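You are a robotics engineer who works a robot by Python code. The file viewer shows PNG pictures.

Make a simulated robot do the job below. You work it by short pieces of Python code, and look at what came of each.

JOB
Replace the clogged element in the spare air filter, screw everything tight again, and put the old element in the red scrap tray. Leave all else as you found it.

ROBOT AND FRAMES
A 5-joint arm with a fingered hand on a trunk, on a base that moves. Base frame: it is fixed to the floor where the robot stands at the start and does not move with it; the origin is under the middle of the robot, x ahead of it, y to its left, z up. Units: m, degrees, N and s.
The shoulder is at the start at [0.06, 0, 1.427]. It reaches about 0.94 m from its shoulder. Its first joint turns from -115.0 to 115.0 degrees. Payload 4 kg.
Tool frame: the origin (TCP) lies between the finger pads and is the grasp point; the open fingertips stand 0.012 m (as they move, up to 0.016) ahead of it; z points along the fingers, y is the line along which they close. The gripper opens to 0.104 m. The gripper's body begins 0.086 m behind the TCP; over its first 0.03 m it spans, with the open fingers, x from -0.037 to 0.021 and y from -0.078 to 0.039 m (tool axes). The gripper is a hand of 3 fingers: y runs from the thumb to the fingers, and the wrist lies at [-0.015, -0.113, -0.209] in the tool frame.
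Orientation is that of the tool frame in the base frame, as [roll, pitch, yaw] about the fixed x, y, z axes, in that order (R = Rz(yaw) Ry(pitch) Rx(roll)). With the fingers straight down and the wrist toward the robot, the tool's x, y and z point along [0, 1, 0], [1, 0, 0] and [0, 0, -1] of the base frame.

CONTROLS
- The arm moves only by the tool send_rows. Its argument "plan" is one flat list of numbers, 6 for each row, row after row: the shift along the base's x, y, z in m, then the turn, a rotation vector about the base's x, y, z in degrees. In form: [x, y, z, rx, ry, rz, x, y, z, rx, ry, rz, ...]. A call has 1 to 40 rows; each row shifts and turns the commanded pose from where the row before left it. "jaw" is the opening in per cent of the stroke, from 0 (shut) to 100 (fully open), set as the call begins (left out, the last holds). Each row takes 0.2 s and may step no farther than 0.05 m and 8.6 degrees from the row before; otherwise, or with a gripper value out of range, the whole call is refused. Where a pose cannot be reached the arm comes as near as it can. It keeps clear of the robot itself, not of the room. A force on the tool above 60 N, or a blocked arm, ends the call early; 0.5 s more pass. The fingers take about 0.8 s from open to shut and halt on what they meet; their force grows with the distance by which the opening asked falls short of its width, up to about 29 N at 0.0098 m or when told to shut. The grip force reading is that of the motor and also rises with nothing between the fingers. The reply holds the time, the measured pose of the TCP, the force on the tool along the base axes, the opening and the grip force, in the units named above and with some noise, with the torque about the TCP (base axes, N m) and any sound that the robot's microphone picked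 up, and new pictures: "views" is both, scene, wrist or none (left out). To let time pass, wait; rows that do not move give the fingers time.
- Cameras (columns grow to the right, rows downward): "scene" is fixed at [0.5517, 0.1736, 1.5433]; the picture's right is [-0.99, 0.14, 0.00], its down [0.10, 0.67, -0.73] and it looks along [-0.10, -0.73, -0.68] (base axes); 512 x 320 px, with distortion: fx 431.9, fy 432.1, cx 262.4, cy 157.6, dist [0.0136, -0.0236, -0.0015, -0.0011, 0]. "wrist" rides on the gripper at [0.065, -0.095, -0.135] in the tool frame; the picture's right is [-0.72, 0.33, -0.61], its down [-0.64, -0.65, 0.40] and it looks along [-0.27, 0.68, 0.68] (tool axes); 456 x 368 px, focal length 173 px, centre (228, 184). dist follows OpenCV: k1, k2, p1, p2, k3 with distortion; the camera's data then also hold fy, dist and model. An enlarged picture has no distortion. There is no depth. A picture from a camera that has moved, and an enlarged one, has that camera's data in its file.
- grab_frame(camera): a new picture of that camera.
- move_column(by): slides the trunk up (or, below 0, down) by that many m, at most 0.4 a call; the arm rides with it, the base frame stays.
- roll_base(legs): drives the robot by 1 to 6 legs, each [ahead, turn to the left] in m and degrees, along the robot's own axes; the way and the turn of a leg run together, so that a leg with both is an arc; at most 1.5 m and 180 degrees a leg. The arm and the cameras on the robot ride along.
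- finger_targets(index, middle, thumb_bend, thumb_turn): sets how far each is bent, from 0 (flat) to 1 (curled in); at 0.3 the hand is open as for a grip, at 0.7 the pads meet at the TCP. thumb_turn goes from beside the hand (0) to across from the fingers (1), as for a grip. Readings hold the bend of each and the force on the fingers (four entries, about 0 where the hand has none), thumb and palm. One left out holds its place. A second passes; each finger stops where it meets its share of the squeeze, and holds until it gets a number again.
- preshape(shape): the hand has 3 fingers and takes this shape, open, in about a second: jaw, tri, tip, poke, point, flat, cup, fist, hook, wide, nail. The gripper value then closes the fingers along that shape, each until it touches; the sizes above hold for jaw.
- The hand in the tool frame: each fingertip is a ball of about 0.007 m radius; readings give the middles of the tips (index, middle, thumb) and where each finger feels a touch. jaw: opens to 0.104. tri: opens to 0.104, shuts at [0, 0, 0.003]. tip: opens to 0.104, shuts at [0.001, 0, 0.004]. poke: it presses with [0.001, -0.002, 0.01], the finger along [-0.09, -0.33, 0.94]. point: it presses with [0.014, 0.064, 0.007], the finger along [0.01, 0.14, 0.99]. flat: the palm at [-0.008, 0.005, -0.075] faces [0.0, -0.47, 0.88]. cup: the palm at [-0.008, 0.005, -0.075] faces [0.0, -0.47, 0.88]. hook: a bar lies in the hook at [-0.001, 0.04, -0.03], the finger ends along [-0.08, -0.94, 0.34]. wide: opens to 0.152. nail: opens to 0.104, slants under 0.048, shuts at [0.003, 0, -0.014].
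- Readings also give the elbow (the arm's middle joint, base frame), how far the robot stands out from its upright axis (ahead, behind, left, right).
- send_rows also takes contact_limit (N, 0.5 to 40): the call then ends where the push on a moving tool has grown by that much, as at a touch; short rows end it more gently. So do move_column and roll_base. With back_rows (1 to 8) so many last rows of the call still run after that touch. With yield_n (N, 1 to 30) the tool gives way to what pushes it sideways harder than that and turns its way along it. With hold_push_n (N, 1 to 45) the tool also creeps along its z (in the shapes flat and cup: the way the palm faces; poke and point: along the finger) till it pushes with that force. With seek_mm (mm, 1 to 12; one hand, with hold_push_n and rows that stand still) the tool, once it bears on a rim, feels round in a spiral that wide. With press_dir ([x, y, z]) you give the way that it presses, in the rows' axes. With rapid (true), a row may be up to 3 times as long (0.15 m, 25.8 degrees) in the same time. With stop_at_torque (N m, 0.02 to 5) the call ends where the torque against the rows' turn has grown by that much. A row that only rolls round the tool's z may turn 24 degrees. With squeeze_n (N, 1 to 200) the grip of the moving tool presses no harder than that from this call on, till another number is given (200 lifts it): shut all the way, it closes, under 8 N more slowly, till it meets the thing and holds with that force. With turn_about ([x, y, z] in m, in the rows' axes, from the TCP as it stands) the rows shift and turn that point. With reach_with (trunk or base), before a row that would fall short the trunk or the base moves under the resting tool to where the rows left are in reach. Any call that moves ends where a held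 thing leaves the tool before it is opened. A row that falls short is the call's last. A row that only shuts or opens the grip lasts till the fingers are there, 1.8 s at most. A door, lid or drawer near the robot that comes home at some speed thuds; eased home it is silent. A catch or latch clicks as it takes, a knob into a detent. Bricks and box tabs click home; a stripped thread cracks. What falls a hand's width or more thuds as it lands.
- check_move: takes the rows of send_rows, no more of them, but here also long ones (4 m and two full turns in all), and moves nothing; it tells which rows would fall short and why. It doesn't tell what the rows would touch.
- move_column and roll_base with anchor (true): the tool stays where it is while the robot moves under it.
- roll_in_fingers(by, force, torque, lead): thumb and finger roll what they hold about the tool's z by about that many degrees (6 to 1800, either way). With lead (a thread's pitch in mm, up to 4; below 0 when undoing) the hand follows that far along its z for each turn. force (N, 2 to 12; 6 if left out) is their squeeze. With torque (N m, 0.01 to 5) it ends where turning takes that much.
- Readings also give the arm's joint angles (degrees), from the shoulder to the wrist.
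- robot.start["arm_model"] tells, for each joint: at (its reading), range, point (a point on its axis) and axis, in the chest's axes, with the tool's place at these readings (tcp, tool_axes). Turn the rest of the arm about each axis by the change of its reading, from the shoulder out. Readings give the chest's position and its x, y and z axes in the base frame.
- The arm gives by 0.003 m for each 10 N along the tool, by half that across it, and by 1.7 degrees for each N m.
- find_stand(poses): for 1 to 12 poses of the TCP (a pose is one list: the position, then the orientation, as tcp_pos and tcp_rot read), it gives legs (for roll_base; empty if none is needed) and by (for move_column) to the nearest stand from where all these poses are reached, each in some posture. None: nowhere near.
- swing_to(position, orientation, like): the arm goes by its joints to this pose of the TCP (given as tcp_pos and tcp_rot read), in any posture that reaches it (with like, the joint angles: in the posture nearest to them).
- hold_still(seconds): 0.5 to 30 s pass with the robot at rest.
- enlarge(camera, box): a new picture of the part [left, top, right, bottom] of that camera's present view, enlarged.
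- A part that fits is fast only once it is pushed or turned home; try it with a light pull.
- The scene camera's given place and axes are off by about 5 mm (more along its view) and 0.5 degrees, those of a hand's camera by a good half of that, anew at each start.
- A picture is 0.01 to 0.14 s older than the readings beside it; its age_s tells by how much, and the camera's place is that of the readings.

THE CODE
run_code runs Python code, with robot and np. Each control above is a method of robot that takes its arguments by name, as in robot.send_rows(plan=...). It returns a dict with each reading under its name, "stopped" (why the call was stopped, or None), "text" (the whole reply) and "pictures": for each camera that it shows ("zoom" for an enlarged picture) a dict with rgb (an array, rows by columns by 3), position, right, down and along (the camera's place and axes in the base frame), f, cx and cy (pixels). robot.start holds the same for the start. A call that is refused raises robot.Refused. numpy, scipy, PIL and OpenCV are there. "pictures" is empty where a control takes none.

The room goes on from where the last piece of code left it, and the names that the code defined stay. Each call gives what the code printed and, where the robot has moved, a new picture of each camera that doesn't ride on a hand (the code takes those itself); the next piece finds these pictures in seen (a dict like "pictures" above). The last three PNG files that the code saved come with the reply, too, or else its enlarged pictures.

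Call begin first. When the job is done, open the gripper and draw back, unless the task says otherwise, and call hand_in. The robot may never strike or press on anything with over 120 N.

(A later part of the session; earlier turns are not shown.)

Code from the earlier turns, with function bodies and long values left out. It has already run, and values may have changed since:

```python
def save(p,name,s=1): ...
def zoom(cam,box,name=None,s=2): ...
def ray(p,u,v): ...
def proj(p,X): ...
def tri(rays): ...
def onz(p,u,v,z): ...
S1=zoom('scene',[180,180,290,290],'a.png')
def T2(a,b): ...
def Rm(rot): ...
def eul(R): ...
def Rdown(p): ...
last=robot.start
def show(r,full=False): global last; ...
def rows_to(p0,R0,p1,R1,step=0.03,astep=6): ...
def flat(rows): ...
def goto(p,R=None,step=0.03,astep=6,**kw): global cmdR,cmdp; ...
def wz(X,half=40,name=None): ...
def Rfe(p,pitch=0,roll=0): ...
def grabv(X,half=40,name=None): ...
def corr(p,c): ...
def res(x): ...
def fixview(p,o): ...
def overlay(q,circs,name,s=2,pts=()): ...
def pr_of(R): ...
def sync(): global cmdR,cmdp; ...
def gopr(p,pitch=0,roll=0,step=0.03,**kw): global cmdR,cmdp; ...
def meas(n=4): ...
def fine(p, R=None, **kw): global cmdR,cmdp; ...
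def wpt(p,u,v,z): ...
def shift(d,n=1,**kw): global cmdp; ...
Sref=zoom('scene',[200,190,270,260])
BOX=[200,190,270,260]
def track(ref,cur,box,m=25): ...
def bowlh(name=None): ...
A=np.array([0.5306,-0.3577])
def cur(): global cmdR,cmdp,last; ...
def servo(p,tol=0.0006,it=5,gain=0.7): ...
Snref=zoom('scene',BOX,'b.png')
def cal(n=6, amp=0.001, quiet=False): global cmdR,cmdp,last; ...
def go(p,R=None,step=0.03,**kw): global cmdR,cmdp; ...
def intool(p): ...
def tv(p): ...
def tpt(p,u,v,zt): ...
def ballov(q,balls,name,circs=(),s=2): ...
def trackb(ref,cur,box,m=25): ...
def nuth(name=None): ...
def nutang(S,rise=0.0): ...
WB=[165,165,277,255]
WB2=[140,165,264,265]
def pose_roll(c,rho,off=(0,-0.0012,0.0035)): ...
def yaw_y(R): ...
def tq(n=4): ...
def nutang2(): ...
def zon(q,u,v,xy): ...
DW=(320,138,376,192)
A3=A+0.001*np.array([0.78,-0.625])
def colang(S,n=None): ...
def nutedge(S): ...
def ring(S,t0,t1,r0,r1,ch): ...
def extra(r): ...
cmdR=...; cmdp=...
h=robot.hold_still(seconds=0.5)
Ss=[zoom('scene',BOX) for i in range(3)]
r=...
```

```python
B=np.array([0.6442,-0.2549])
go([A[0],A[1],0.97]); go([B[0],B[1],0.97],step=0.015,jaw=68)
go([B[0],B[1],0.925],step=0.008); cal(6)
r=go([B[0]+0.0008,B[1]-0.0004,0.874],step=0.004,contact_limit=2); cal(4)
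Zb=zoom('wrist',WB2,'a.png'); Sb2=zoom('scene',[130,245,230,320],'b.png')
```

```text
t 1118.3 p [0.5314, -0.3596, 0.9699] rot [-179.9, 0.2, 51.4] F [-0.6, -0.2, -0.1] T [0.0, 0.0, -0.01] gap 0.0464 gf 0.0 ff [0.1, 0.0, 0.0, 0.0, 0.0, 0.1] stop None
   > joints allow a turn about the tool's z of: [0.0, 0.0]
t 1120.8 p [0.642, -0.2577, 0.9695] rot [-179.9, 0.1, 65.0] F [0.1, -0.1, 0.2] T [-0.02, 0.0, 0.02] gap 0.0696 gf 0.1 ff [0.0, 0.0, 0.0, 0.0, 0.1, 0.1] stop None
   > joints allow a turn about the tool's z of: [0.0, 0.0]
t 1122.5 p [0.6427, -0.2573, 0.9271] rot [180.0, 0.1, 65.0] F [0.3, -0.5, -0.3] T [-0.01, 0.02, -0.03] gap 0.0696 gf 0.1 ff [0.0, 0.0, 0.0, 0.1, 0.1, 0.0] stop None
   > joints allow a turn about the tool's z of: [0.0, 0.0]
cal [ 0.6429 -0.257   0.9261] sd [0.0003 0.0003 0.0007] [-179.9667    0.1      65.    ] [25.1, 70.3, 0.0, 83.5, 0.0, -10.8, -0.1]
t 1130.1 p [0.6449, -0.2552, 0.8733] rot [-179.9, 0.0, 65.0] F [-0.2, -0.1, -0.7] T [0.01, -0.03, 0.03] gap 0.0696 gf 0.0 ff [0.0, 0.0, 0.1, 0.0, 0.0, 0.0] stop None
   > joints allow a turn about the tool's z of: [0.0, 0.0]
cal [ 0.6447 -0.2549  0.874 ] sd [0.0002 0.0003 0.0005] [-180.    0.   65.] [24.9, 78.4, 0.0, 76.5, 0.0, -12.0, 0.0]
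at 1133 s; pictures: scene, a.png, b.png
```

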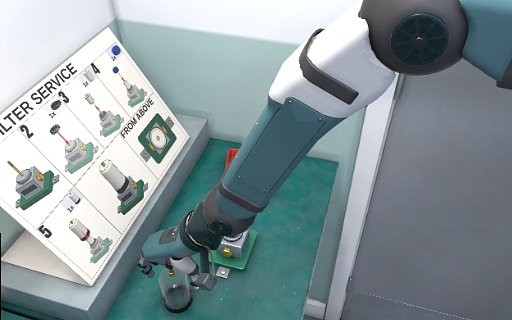

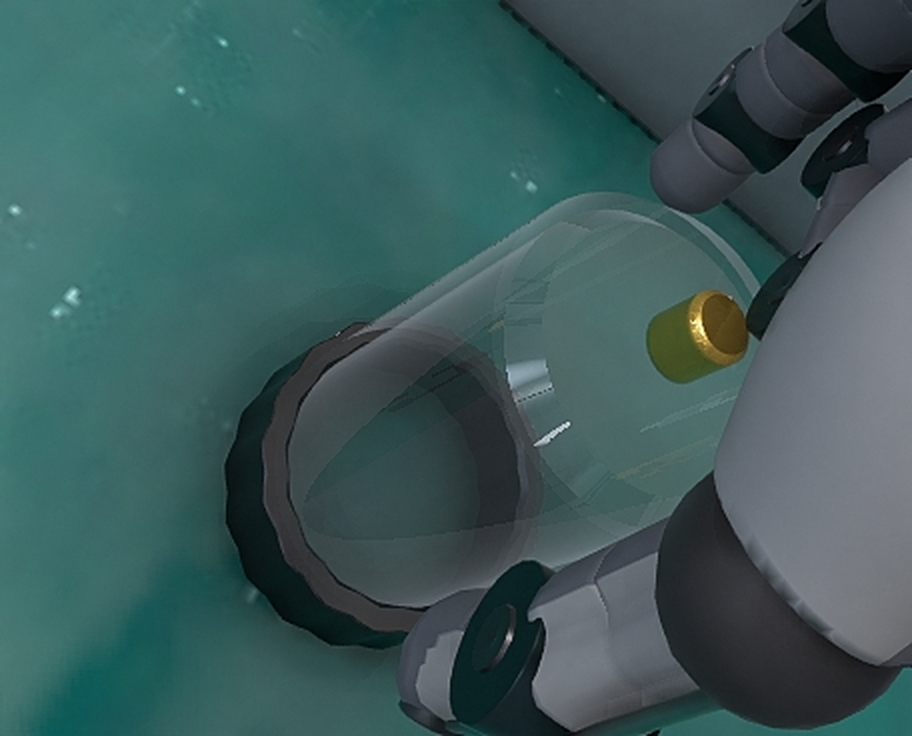

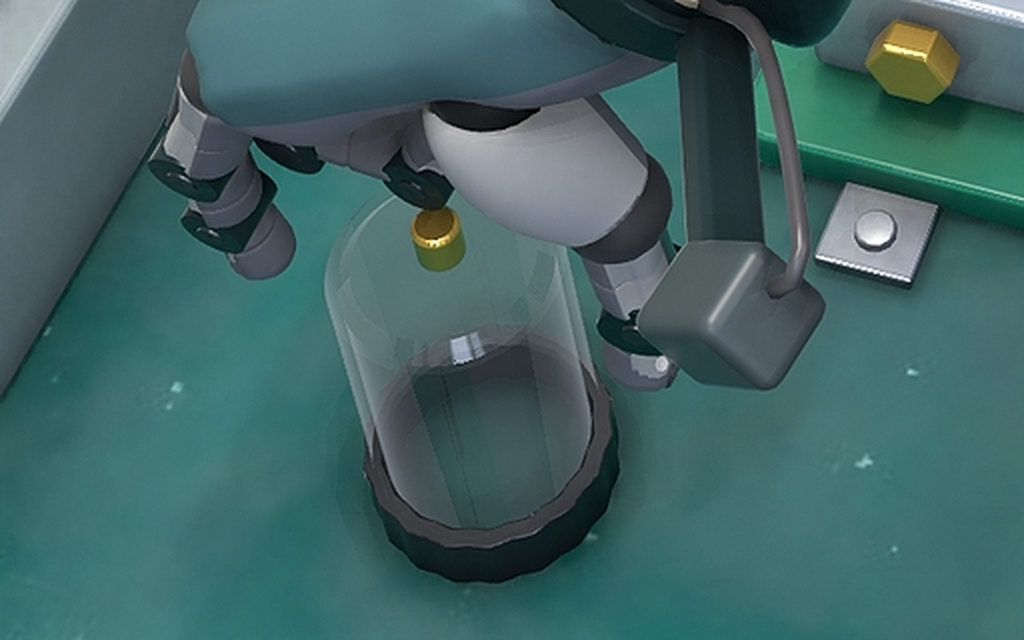

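```python
shift([0,0,0],n=2,jaw=54)
r=shift([0,0,0],n=3,jaw=0,squeeze_n=7)
Z0=zoom('wrist',WB2)
go(cmdp+[0,0,0.012],step=0.003)
Z1=zoom('wrist',WB2); t=track(Z0,Z1,DW); print(t)
assert abs(t[0])<4 and abs(t[1])<4 and last['finger_gap']>0.038
go([cmdp[0],cmdp[1],1.01],step=0.012)
go([A3[0],A3[1],1.01],step=0.01)
go([A3[0],A3[1],1.0],step=0.003); cal(6)
go([A3[0],A3[1],0.995],step=0.002)
Z3=zoom('wrist',WB2); print(track(Z0,Z3,DW))
r=go([A3[0],A3[1],0.955],step=0.003,contact_limit=2.5)
zoom('wrist',WB2,'a.png'); zoom('scene',[190,175,280,260],'b.png')
```

```text
t 1134.2 p [0.6447, -0.2549, 0.8741] rot [180.0, 0.0, 65.0] F [0.5, -0.7, -0.3] T [-0.02, 0.0, 0.01] gap 0.0553 gf 0.0 ff [0.0, 0.1, 0.0, 0.0, 0.0, 0.1] stop None
   > mean force: [0.31, 0.14, 0.17]
   > joints allow a turn about the tool's z of: [0.0, 0.0]
t 1135.9 p [0.6446, -0.2549, 0.8743] rot [180.0, 0.0, 65.0] F [-0.3, -0.3, 0.7] T [-0.02, 0.01, -0.02] gap 0.0406 gf 6.7 ff [6.5, 0.0, 0.0, 0.0, 6.8, 0.1] stop None
   > mean force: [-0.09, -0.18, 0.06]
   > touch: [[0.0002, 0.0233, 0.0038], -, [-0.0009, -0.0239, 0.0028]]
   > joints allow a turn about the tool's z of: [0.0, 0.0]
t 1137.3 p [0.6444, -0.2542, 0.8863] rot [179.9, 0.0, 65.1] F [0.7, 0.6, -0.4] T [0.0, 0.02, 0.02] gap 0.0405 gf 7.3 ff [6.6, 0.0, 0.1, 0.0, 6.6, 0.0] stop None
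   > touch: [[0.001, 0.0228, 0.0035], -, [0.0001, -0.0245, 0.0031]]
   > joints allow a turn about the tool's z of: [0.0, 0.0]
(0.0, -0.25, 0.9978228807449341)
t 1139.9 p [0.6448, -0.2561, 1.0106] rot [179.9, -0.1, 65.0] F [-0.1, -0.7, -0.7] T [-0.02, -0.01, -0.01] gap 0.04 gf 6.9 ff [6.6, 0.0, 0.0, 0.0, 6.6, 0.0] stop None
   > touch: [[-0.0001, 0.0236, 0.0033], -, [-0.0002, -0.0236, 0.0031]]
   > joints allow a turn about the tool's z of: [0.0, 0.0]
t 1143.7 p [0.5319, -0.3578, 1.0114] rot [179.9, 0.3, 51.5] F [0.3, -0.9, -1.0] T [-0.03, -0.03, 0.01] gap 0.0413 gf 7.5 ff [6.8, 0.0, 0.0, 0.0, 6.8, 0.0] stop None
   > touch: [[-0.0001, 0.023, 0.0039], -, [-0.0009, -0.0253, 0.0029]]
   > joints allow a turn about the tool's z of: [0.0, 0.0]
t 1144.9 p [0.5316, -0.3591, 1.0002] rot [179.9, 0.1, 51.5] F [-1.0, 0.1, -0.8] T [0.0, -0.02, -0.05] gap 0.0413 gf 7.0 ff [6.9, 0.0, 0.0, 0.0, 6.8, 0.1] stop None
   > touch: [[0.0002, 0.0227, 0.0039], -, [0.0005, -0.0246, 0.003]]
   > joints allow a turn about the tool's z of: [0.0, 0.0]
cal [ 0.5317 -0.3594  1.    ] sd [0.0009 0.0006 0.0005] [179.9834   0.1833  51.3333] [38.8, 55.6, 0.0, 100.5, 0.0, -13.2, -0.3]
t 1150.9 p [0.5313, -0.3577, 0.9952] rot [179.9, 0.1, 51.5] F [0.2, -0.3, -0.8] T [-0.01, -0.02, 0.01] gap 0.0423 gf 7.0 ff [6.9, 0.0, 0.1, 0.0, 7.0, 0.1] stop None
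   > touch: [[-0.0002, 0.0235, 0.0036], -, [0.0003, -0.0246, 0.0033]]
   > joints allow a turn about the tool's z of: [0.0, 0.0]
(0.625, 0.625, 0.9933000802993774)
t 1154.3 p [0.5315, -0.358, 0.9537] rot [179.9, 0.1, 51.5] F [0.4, -0.6, -0.5] T [0.0, -0.02, 0.0] gap 0.0423 gf 7.7 ff [6.9, 0.0, 0.0, 0.0, 7.1, 0.0] stop None
   > touch: [[-0.0002, 0.0231, 0.0038], -, [-0.0004, -0.0246, 0.0026]]
   > joints allow a turn about the tool's z of: [0.0, 0.0]
at 1154 s; pictures: scene, a.png, b.png
```

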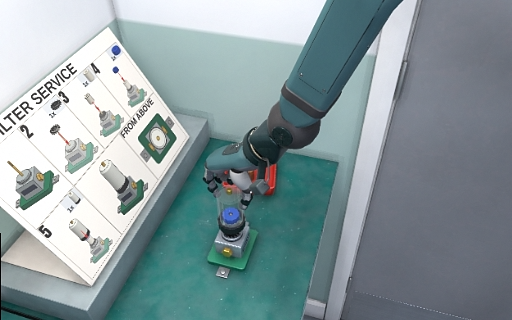

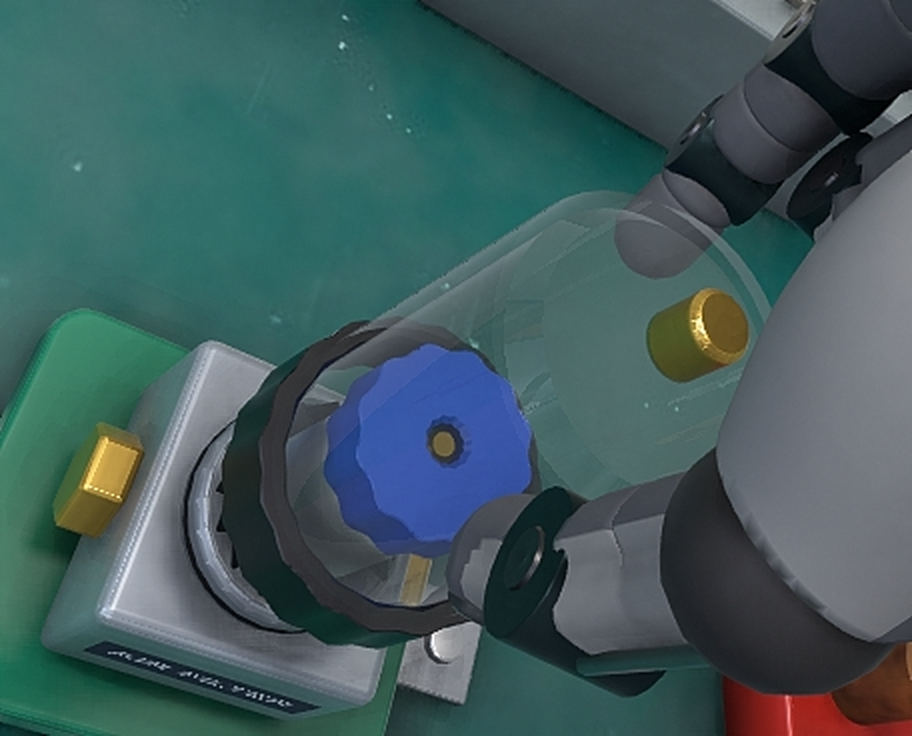

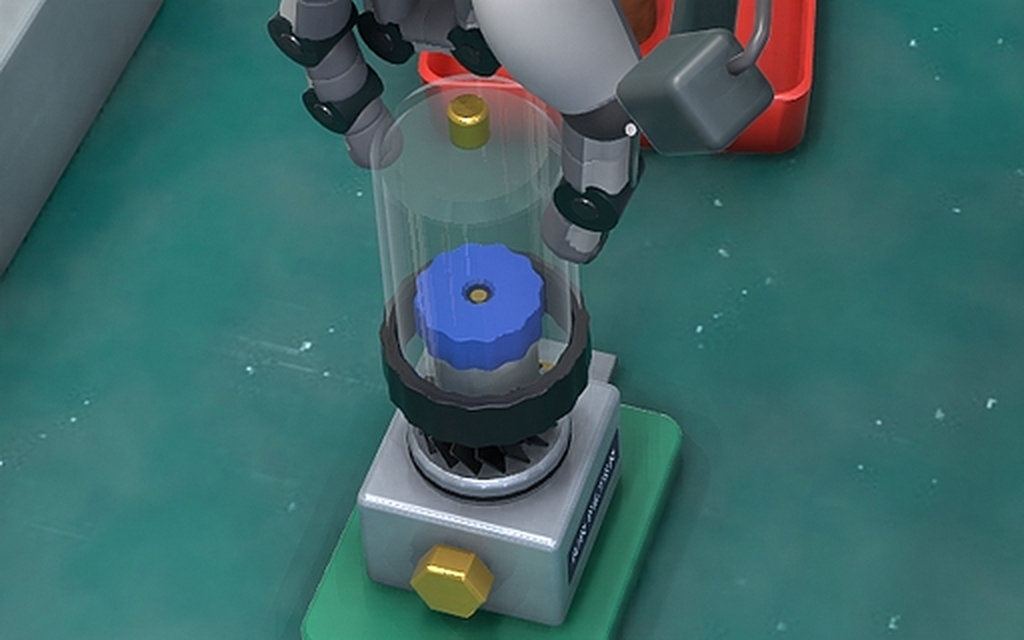

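```python
A4=A3+np.array([0.0001,0.0005])
r=go([A4[0],A4[1],0.938],step=0.0015,contact_limit=2.5)
if not r['stopped']:
    r=go([A4[0],A4[1],0.922],step=0.0007,contact_limit=3)
meas(3)
zoom('wrist',WB2,'a.png'); bowlh('b.png')
```

```text
t 1157.2 p [0.5296, -0.3576, 0.9382] rot [179.9, 0.1, 51.5] F [0.0, 0.2, -0.3] T [-0.01, 0.0, 0.01] gap 0.0423 gf 7.2 ff [7.1, 0.0, 0.0, 0.0, 7.0, 0.0] stop None
   > touch: [[-0.0004, 0.0233, 0.0047], -, [0.0, -0.0255, 0.0026]]
   > joints allow a turn about the tool's z of: [0.0, 0.0]
t 1159.9 p [0.532, -0.3569, 0.9313] rot [179.9, 0.1, 51.5] F [1.0, 0.4, -1.6] T [0.0, -0.03, -0.01] gap 0.0425 gf 6.4 ff [6.7, 0.0, 0.0, 0.0, 6.9, 0.0] stop stopped in row 11: the force on the tool changed by as much as was asked; the commanded pose now lies on the row's line, as far along as the tool got
   > touch: [[0.0008, 0.0228, 0.0038], -, [0.0003, -0.0249, 0.0034]]
   > joints allow a turn about the tool's z of: [0.0, 0.0]
   > stopped in row 11: the force on the tool changed by as much as was asked; the commanded pose now lies on the row's line, as far along as the tool got
mean p [ 0.532  -0.3569  0.9313] sd [0. 0. 0.] rot [179.9   0.1  51.5] F [-0.4333  1.     -2.    ] T [-0.0133 -0.03    0.0033] gap 0.0425 tips [[0.001, 0.0272, 0.004], [-0.0096, -0.0022, -0.058], [-0.001, -0.0302, 0.0037]] ff [6.6, 0.0, 0.0, 0.1, 7.1, 0.0]
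bowl rise mm 6.16  side px -0.13  q 0.99
at 1161 s; pictures: scene, a.png, b.png
```

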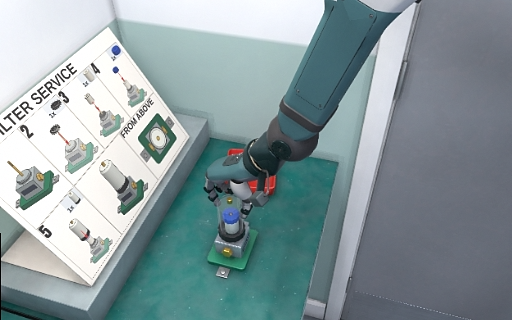

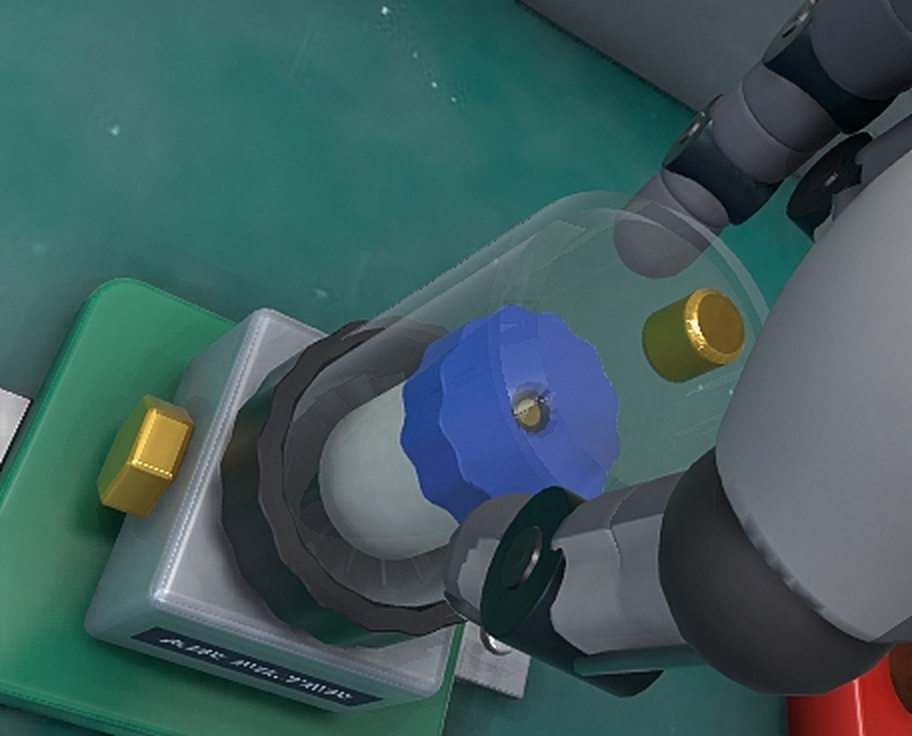

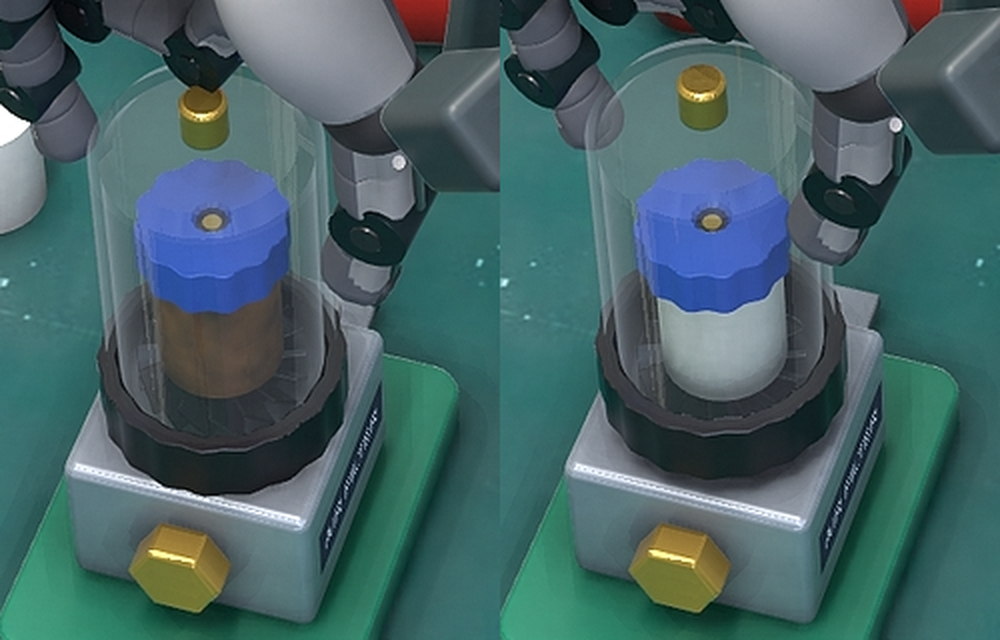

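```python
shift([0,0,0],n=2,jaw=56,squeeze_n=200); hp=bowlh()
cal(4)
go([A[0]+0.0003,A[1]+0.0002,0.9275],step=0.001)
for i in range(8):
    r=robot.roll_in_fingers(by=120,force=6); show(r); h=bowlh('b.png')
    if r['stopped'] or hp-h<0.3: break
    robot.send_rows(plan=[0,0,-(hp-h)/1000,0,0,0]); hp=h
print(colang(Sref)); print(colang(zoom('scene',BOX)))
zoom('wrist',WB2,'a.png')
```

```text
t 1163.4 p [0.5312, -0.3558, 0.9306] rot [179.9, 0.0, 51.5] F [-0.1, -0.6, 0.2] T [0.04, 0.01, 0.01] gap 0.0592 gf 0.0 ff [0.1, 0.1, 0.1, 0.0, 0.0, 0.1] stop None
   > mean force: [0.15, 0.15, -0.29]
   > joints allow a turn about the tool's z of: [0.0, 0.0]
bowl rise mm 6.01  side px -0.15  q 0.99
cal [ 0.5313 -0.356   0.9299] sd [0.0001 0.0005 0.0004] [179.9     0.025  51.5  ] [38.6, 65.7, 0.0, 95.1, 0.0, -17.9, -0.1]
t 1167.0 p [0.5304, -0.3587, 0.9285] rot [180.0, 0.1, 51.5] F [-0.7, 0.2, -0.2] T [-0.02, 0.03, 0.01] gap 0.0592 gf 0.0 ff [0.0, 0.1, 0.1, 0.0, 0.0, 0.0] stop None
   > joints allow a turn about the tool's z of: [0.0, 0.0]
t 1180.1 p [0.5305, -0.3587, 0.9287] rot [179.9, 0.1, 51.5] F [-0.2, -0.1, 0.2] T [0.01, -0.01, 0.01] gap 0.0481 gf 0.1 ff [0.0, 0.1, 0.1, 0.1, 0.0, 0.0] stop None
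   > mean force: [0.63, -0.11, -0.07]
   > fingers rolled: 120.0
   > strokes: 5
bowl rise mm 5.17  side px 0.00  q 0.99
t 1193.4 p [0.5311, -0.3572, 0.9268] rot [179.9, 0.1, 51.5] F [-0.1, -0.2, -0.2] T [0.04, -0.01, -0.02] gap 0.0672 gf 0.1 ff [0.0, 0.0, 0.0, 0.1, 0.1, 0.1] stop None
   > mean force: [-0.73, -0.24, 0.09]
   > fingers rolled: 119.0
   > strokes: 5
bowl rise mm 4.26  side px -0.11  q 1.00
t 1207.1 p [0.5318, -0.3588, 0.9266] rot [179.9, 0.1, 51.5] F [-1.0, 0.8, 0.0] T [-0.03, -0.01, 0.01] gap 0.0459 gf 0.1 ff [0.0, 0.0, 0.0, 0.0, 0.0, 0.0] stop None
   > mean force: [0.18, -0.06, -0.04]
   > fingers rolled: 120.0
   > strokes: 5
bowl rise mm 3.27  side px -0.10  q 0.99
t 1220.5 p [0.531, -0.3577, 0.9254] rot [179.9, 0.1, 51.5] F [0.5, 0.5, -0.5] T [0.01, 0.02, -0.02] gap 0.0457 gf 0.1 ff [0.0, 0.1, 0.0, 0.0, 0.1, 0.0] stop None
   > mean force: [-0.49, 0.05, 0.11]
   > fingers rolled: 119.0
   > strokes: 5
bowl rise mm 2.36  side px -0.09  q 1.00
t 1234.3 p [0.5306, -0.3584, 0.9254] rot [179.9, 0.2, 51.4] F [0.5, -0.1, 0.0] T [0.0, 0.0, -0.03] gap 0.0666 gf 0.0 ff [0.1, 0.0, 0.0, 0.1, 0.0, 0.0] stop None
   > mean force: [0.22, 0.21, -0.11]
   > fingers rolled: 121.0
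   > strokes: 5
bowl rise mm 1.45  side px -0.07  q 0.99
t 1247.9 p [0.5312, -0.3581, 0.9244] rot [179.8, 0.1, 51.6] F [-0.1, 0.7, -0.2] T [-0.03, -0.01, 0.0] gap 0.0472 gf 0.0 ff [0.0, 0.0, 0.1, 0.1, 0.0, 0.0] stop None
   > mean force: [-0.56, 0.02, -0.09]
   > fingers rolled: 120.0
   > strokes: 5
bowl rise mm 0.53  side px -0.06  q 1.00
t 1259.7 p [0.5311, -0.36, 0.9234] rot [179.8, 0.1, 51.6] F [0.0, -0.3, -0.1] T [0.0, 0.0, 0.02] gap 0.0527 gf 0.1 ff [0.0, 0.0, 0.0, 0.0, 0.0, 0.0] stop it turns too hard, or the strokes slip, at about 0.55 N m
   > mean force: [0.57, -0.41, -0.03]
   > fingers rolled: 103.0
   > strokes: 4
   > stopped: it turns too hard, or the strokes slip, at about 0.55 N m
bowl rise mm 0.08  side px 0.13  q 1.00
{12: (22.3, 0.08), 14: (13.8, 0.12), 16: (22.5, 0.11), 18: (16.1, 0.1), 20: (3.8, 0.17), 24: (12.8, 0.12)}
{12: (21.7, 0.09), 14: (13.2, 0.13), 16: (21.5, 0.13), 18: (17.2, 0.11), 20: (4.8, 0.21), 24: (12.5, 0.14)}
at 1260 s; pictures: scene, b.png, a.png
```

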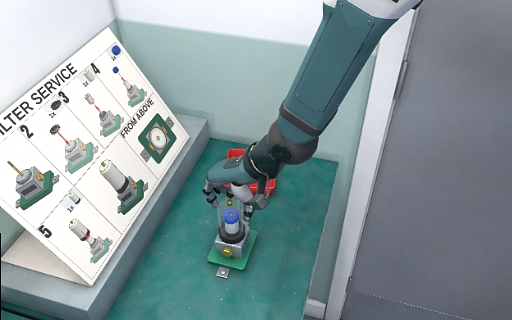

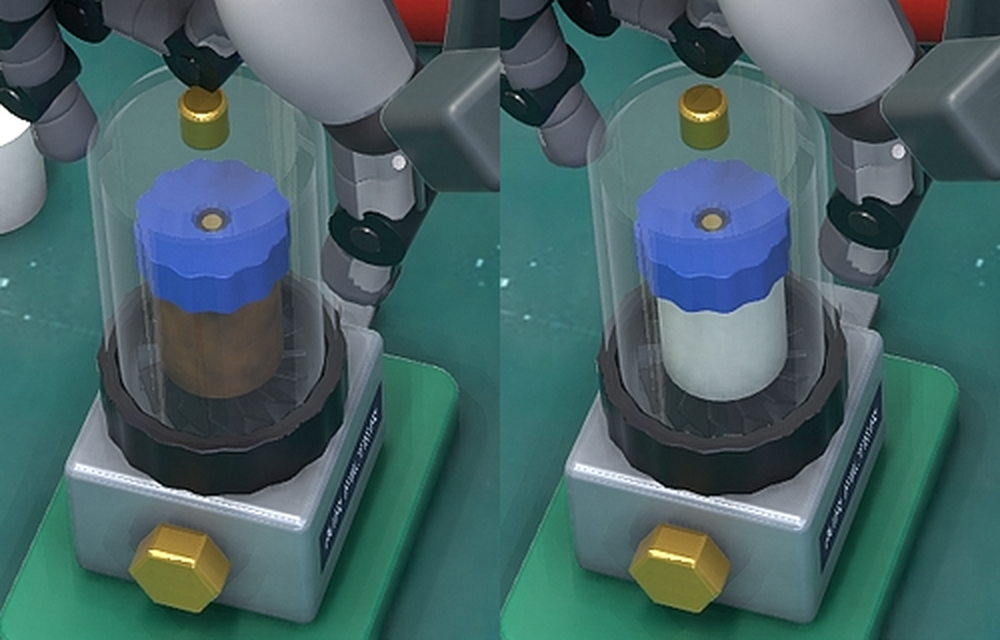

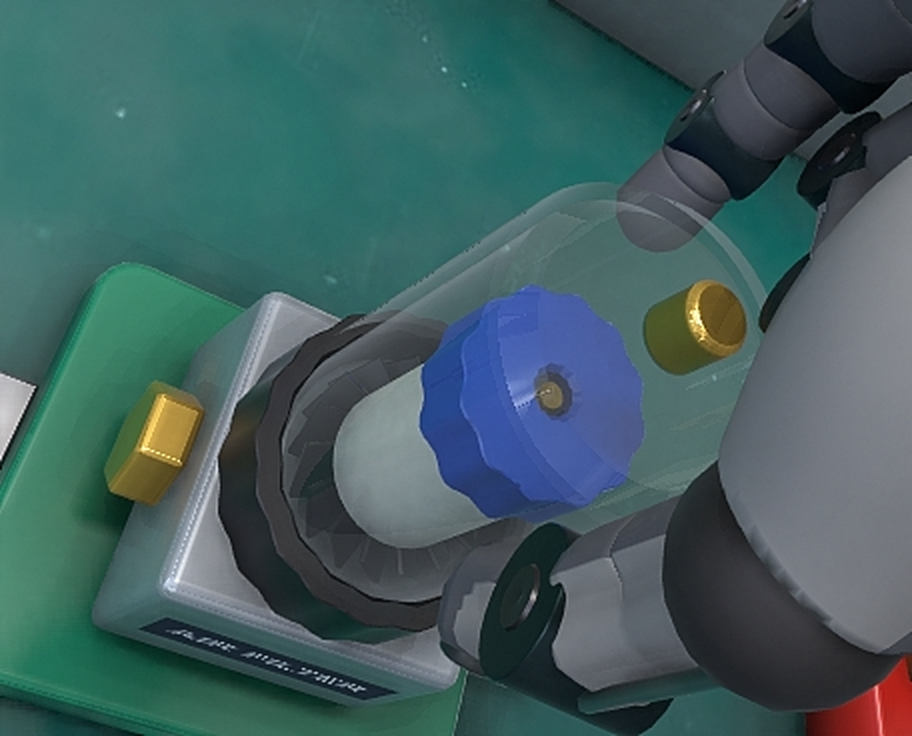

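```python
robot.send_rows(plan=[0,0.0008,-0.0008,0,0,0])
r=robot.roll_in_fingers(by=30,force=10); show(r); bowlh(); print(colang(zoom('scene',BOX)))
shift([0,0,0],n=3,jaw=75,squeeze_n=200)
cur()
go([cmdp[0],cmdp[1],1.01],step=0.01)
go([0.42,-0.30,1.03],step=0.02)
Zf=grabv([A[0],A[1],0.87],36,'a.png')
r=robot.move_column(by=0.07); show(r); cur()
go([0.30,-0.27,1.05],step=0.025)
show(robot.preshape(shape='jaw')); shift([0,0,0],n=3,jaw=100)
Sf=zoom('scene',[180,180,290,290])
print('nut',nutang(S1),nutang(Sf),nutedge(S1),nutedge(Sf),'bowl px',track(S1,Sf,(226,50,254,80),10))
save(np.hstack([S1['rgb'][40:200,180:310],Sf['rgb'][40:200,180:310]]),'c.png',4)
zoom('scene',[170,135,310,290],'b.png')
```

```text
t 1267.5 p [0.532, -0.3569, 0.9225] rot [179.8, 0.1, 51.6] F [-0.8, 0.2, 0.4] T [-0.02, 0.01, 0.01] gap 0.0518 gf 0.1 ff [0.0, 0.0, 0.0, 0.0, 0.0, 0.0] stop it turns too hard, or the strokes slip, at about 0.49 N m
   > mean force: [-0.15, -0.3, 0.14]
   > fingers rolled: 18.0
   > strokes: 2
   > stopped: it turns too hard, or the strokes slip, at about 0.49 N m
bowl rise mm -0.00  side px 0.00  q 1.00
{12: (21.5, 0.09), 14: (13.2, 0.13), 16: (21.5, 0.13), 18: (17.2, 0.11), 20: (4.8, 0.21), 24: (12.5, 0.14)}
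t 1268.7 p [0.5319, -0.357, 0.9224] rot [179.8, 0.1, 51.6] F [-0.5, -0.2, 1.0] T [0.07, -0.03, 0.0] gap 0.0797 gf 0.0 ff [0.0, 0.0, 0.0, 0.0, 0.1, 0.0] stop None
   > mean force: [-0.17, 0.01, -0.06]
   > joints allow a turn about the tool's z of: [0.0, 0.0]
t 1271.5 p [0.5303, -0.3571, 1.0094] rot [179.8, 0.1, 51.6] F [-0.8, 0.7, 1.0] T [0.01, -0.03, 0.0] gap 0.0797 gf 0.1 ff [0.1, 0.0, 0.0, 0.0, 0.1, 0.0] stop None
   > joints allow a turn about the tool's z of: [0.0, 0.0]
t 1273.3 p [0.4198, -0.3005, 1.0294] rot [179.9, 0.0, 48.2] F [-0.1, 0.0, -0.6] T [0.02, -0.03, 0.03] gap 0.0797 gf 0.0 ff [0.0, 0.0, 0.1, 0.0, 0.0, 0.0] stop None
   > joints allow a turn about the tool's z of: [0.0, 0.0]
t 1275.2 p [0.4191, -0.2996, 1.0995] rot [180.0, 0.0, 48.3] F [0.6, -0.2, 0.6] T [-0.06, -0.06, -0.03] gap 0.0797 gf 0.1 ff [0.0, 0.0, 0.0, 0.0, 0.0, 0.1] stop None
t 1277.4 p [0.2995, -0.271, 1.0499] rot [179.9, 0.0, 39.1] F [0.0, -0.3, -1.5] T [-0.02, -0.04, -0.01] gap 0.0797 gf 0.2 ff [0.0, 0.0, 0.0, 0.0, 0.0, 0.0] stop None
   > joints allow a turn about the tool's z of: [0.0, 0.0]
t 1278.3 p [0.2996, -0.2715, 1.05] rot [179.9, 0.1, 39.1] F [0.2, -0.3, -1.1] T [-0.01, -0.02, -0.02] gap 0.0939 gf 0.1 ff [0.0, 0.1, 0.0, 0.1, 0.0, 0.1] stop None
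t 1279.0 p [0.2996, -0.2715, 1.05] rot [179.9, 0.1, 39.1] F [0.7, -0.2, -0.6] T [-0.03, -0.01, 0.03] gap 0.0968 gf 0.1 ff [0.1, 0.1, 0.1, 0.1, 0.0, 0.1] stop None
   > mean force: [0.31, -0.22, -0.26]
   > joints allow a turn about the tool's z of: [0.0, 0.0]
nut (7.6, 0.32) (6.8, 0.34) 3.642 3.642 bowl px (0.0, 0.0, 0.9995607733726501)
at 1280 s; pictures: scene, a.png, c.png, b.png
```

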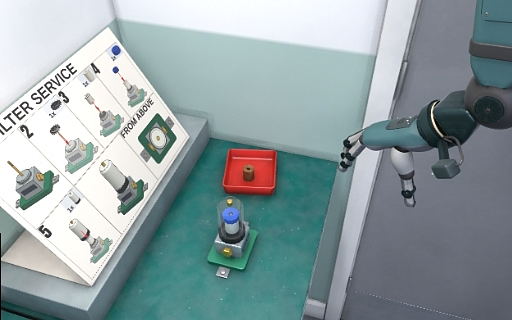

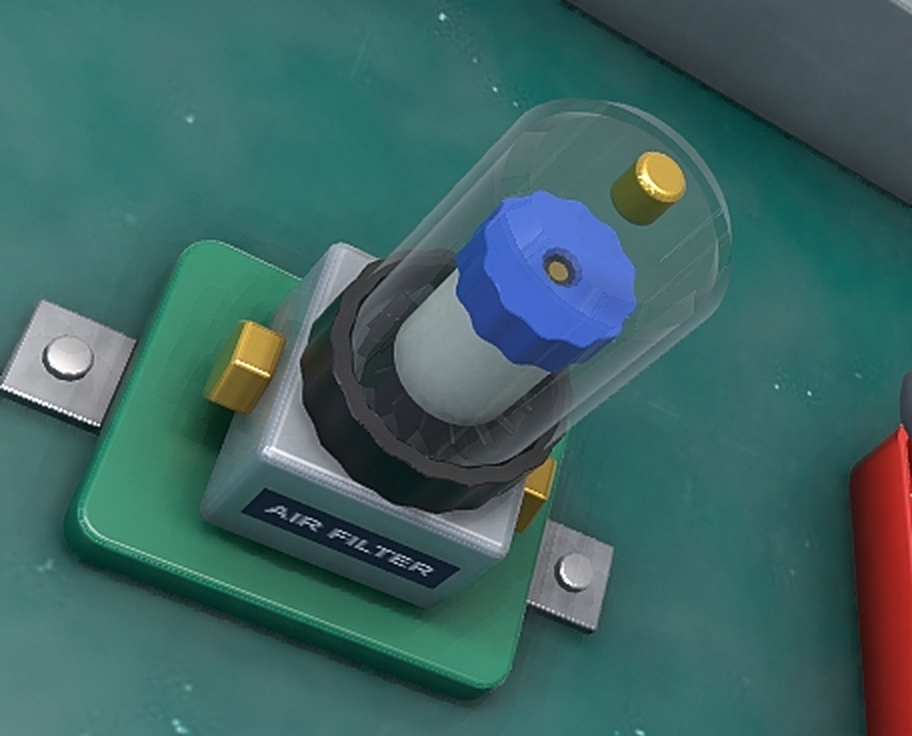

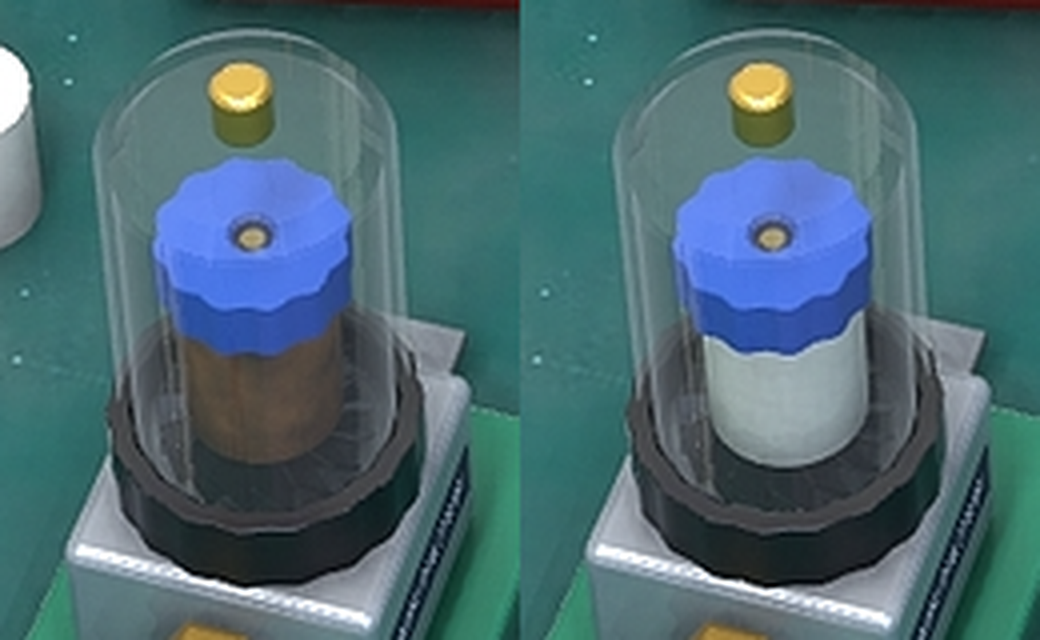

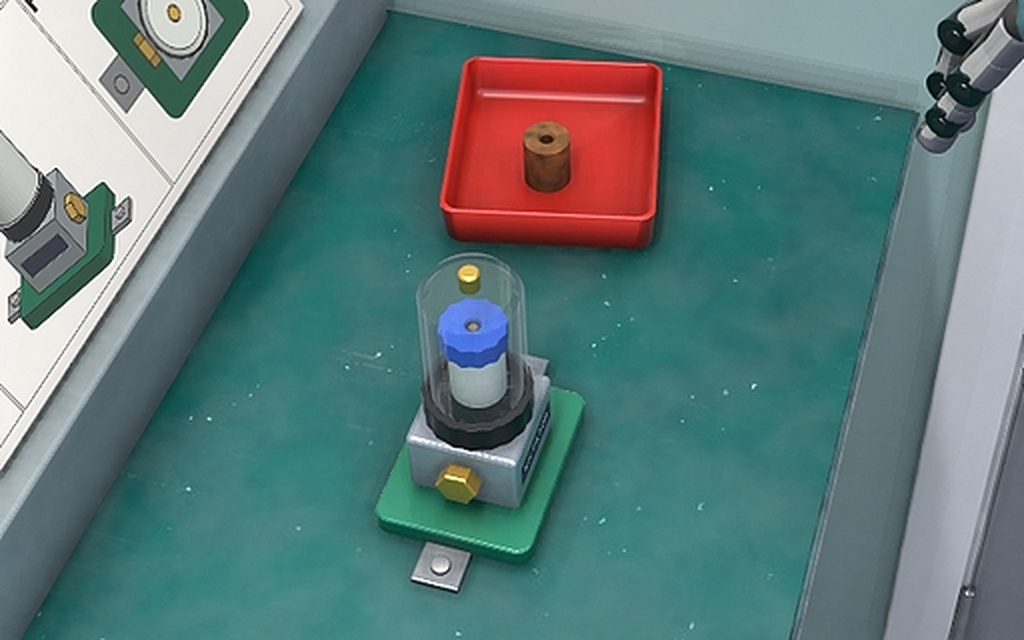

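Request:
hand_in()

```text
Handed in.
```

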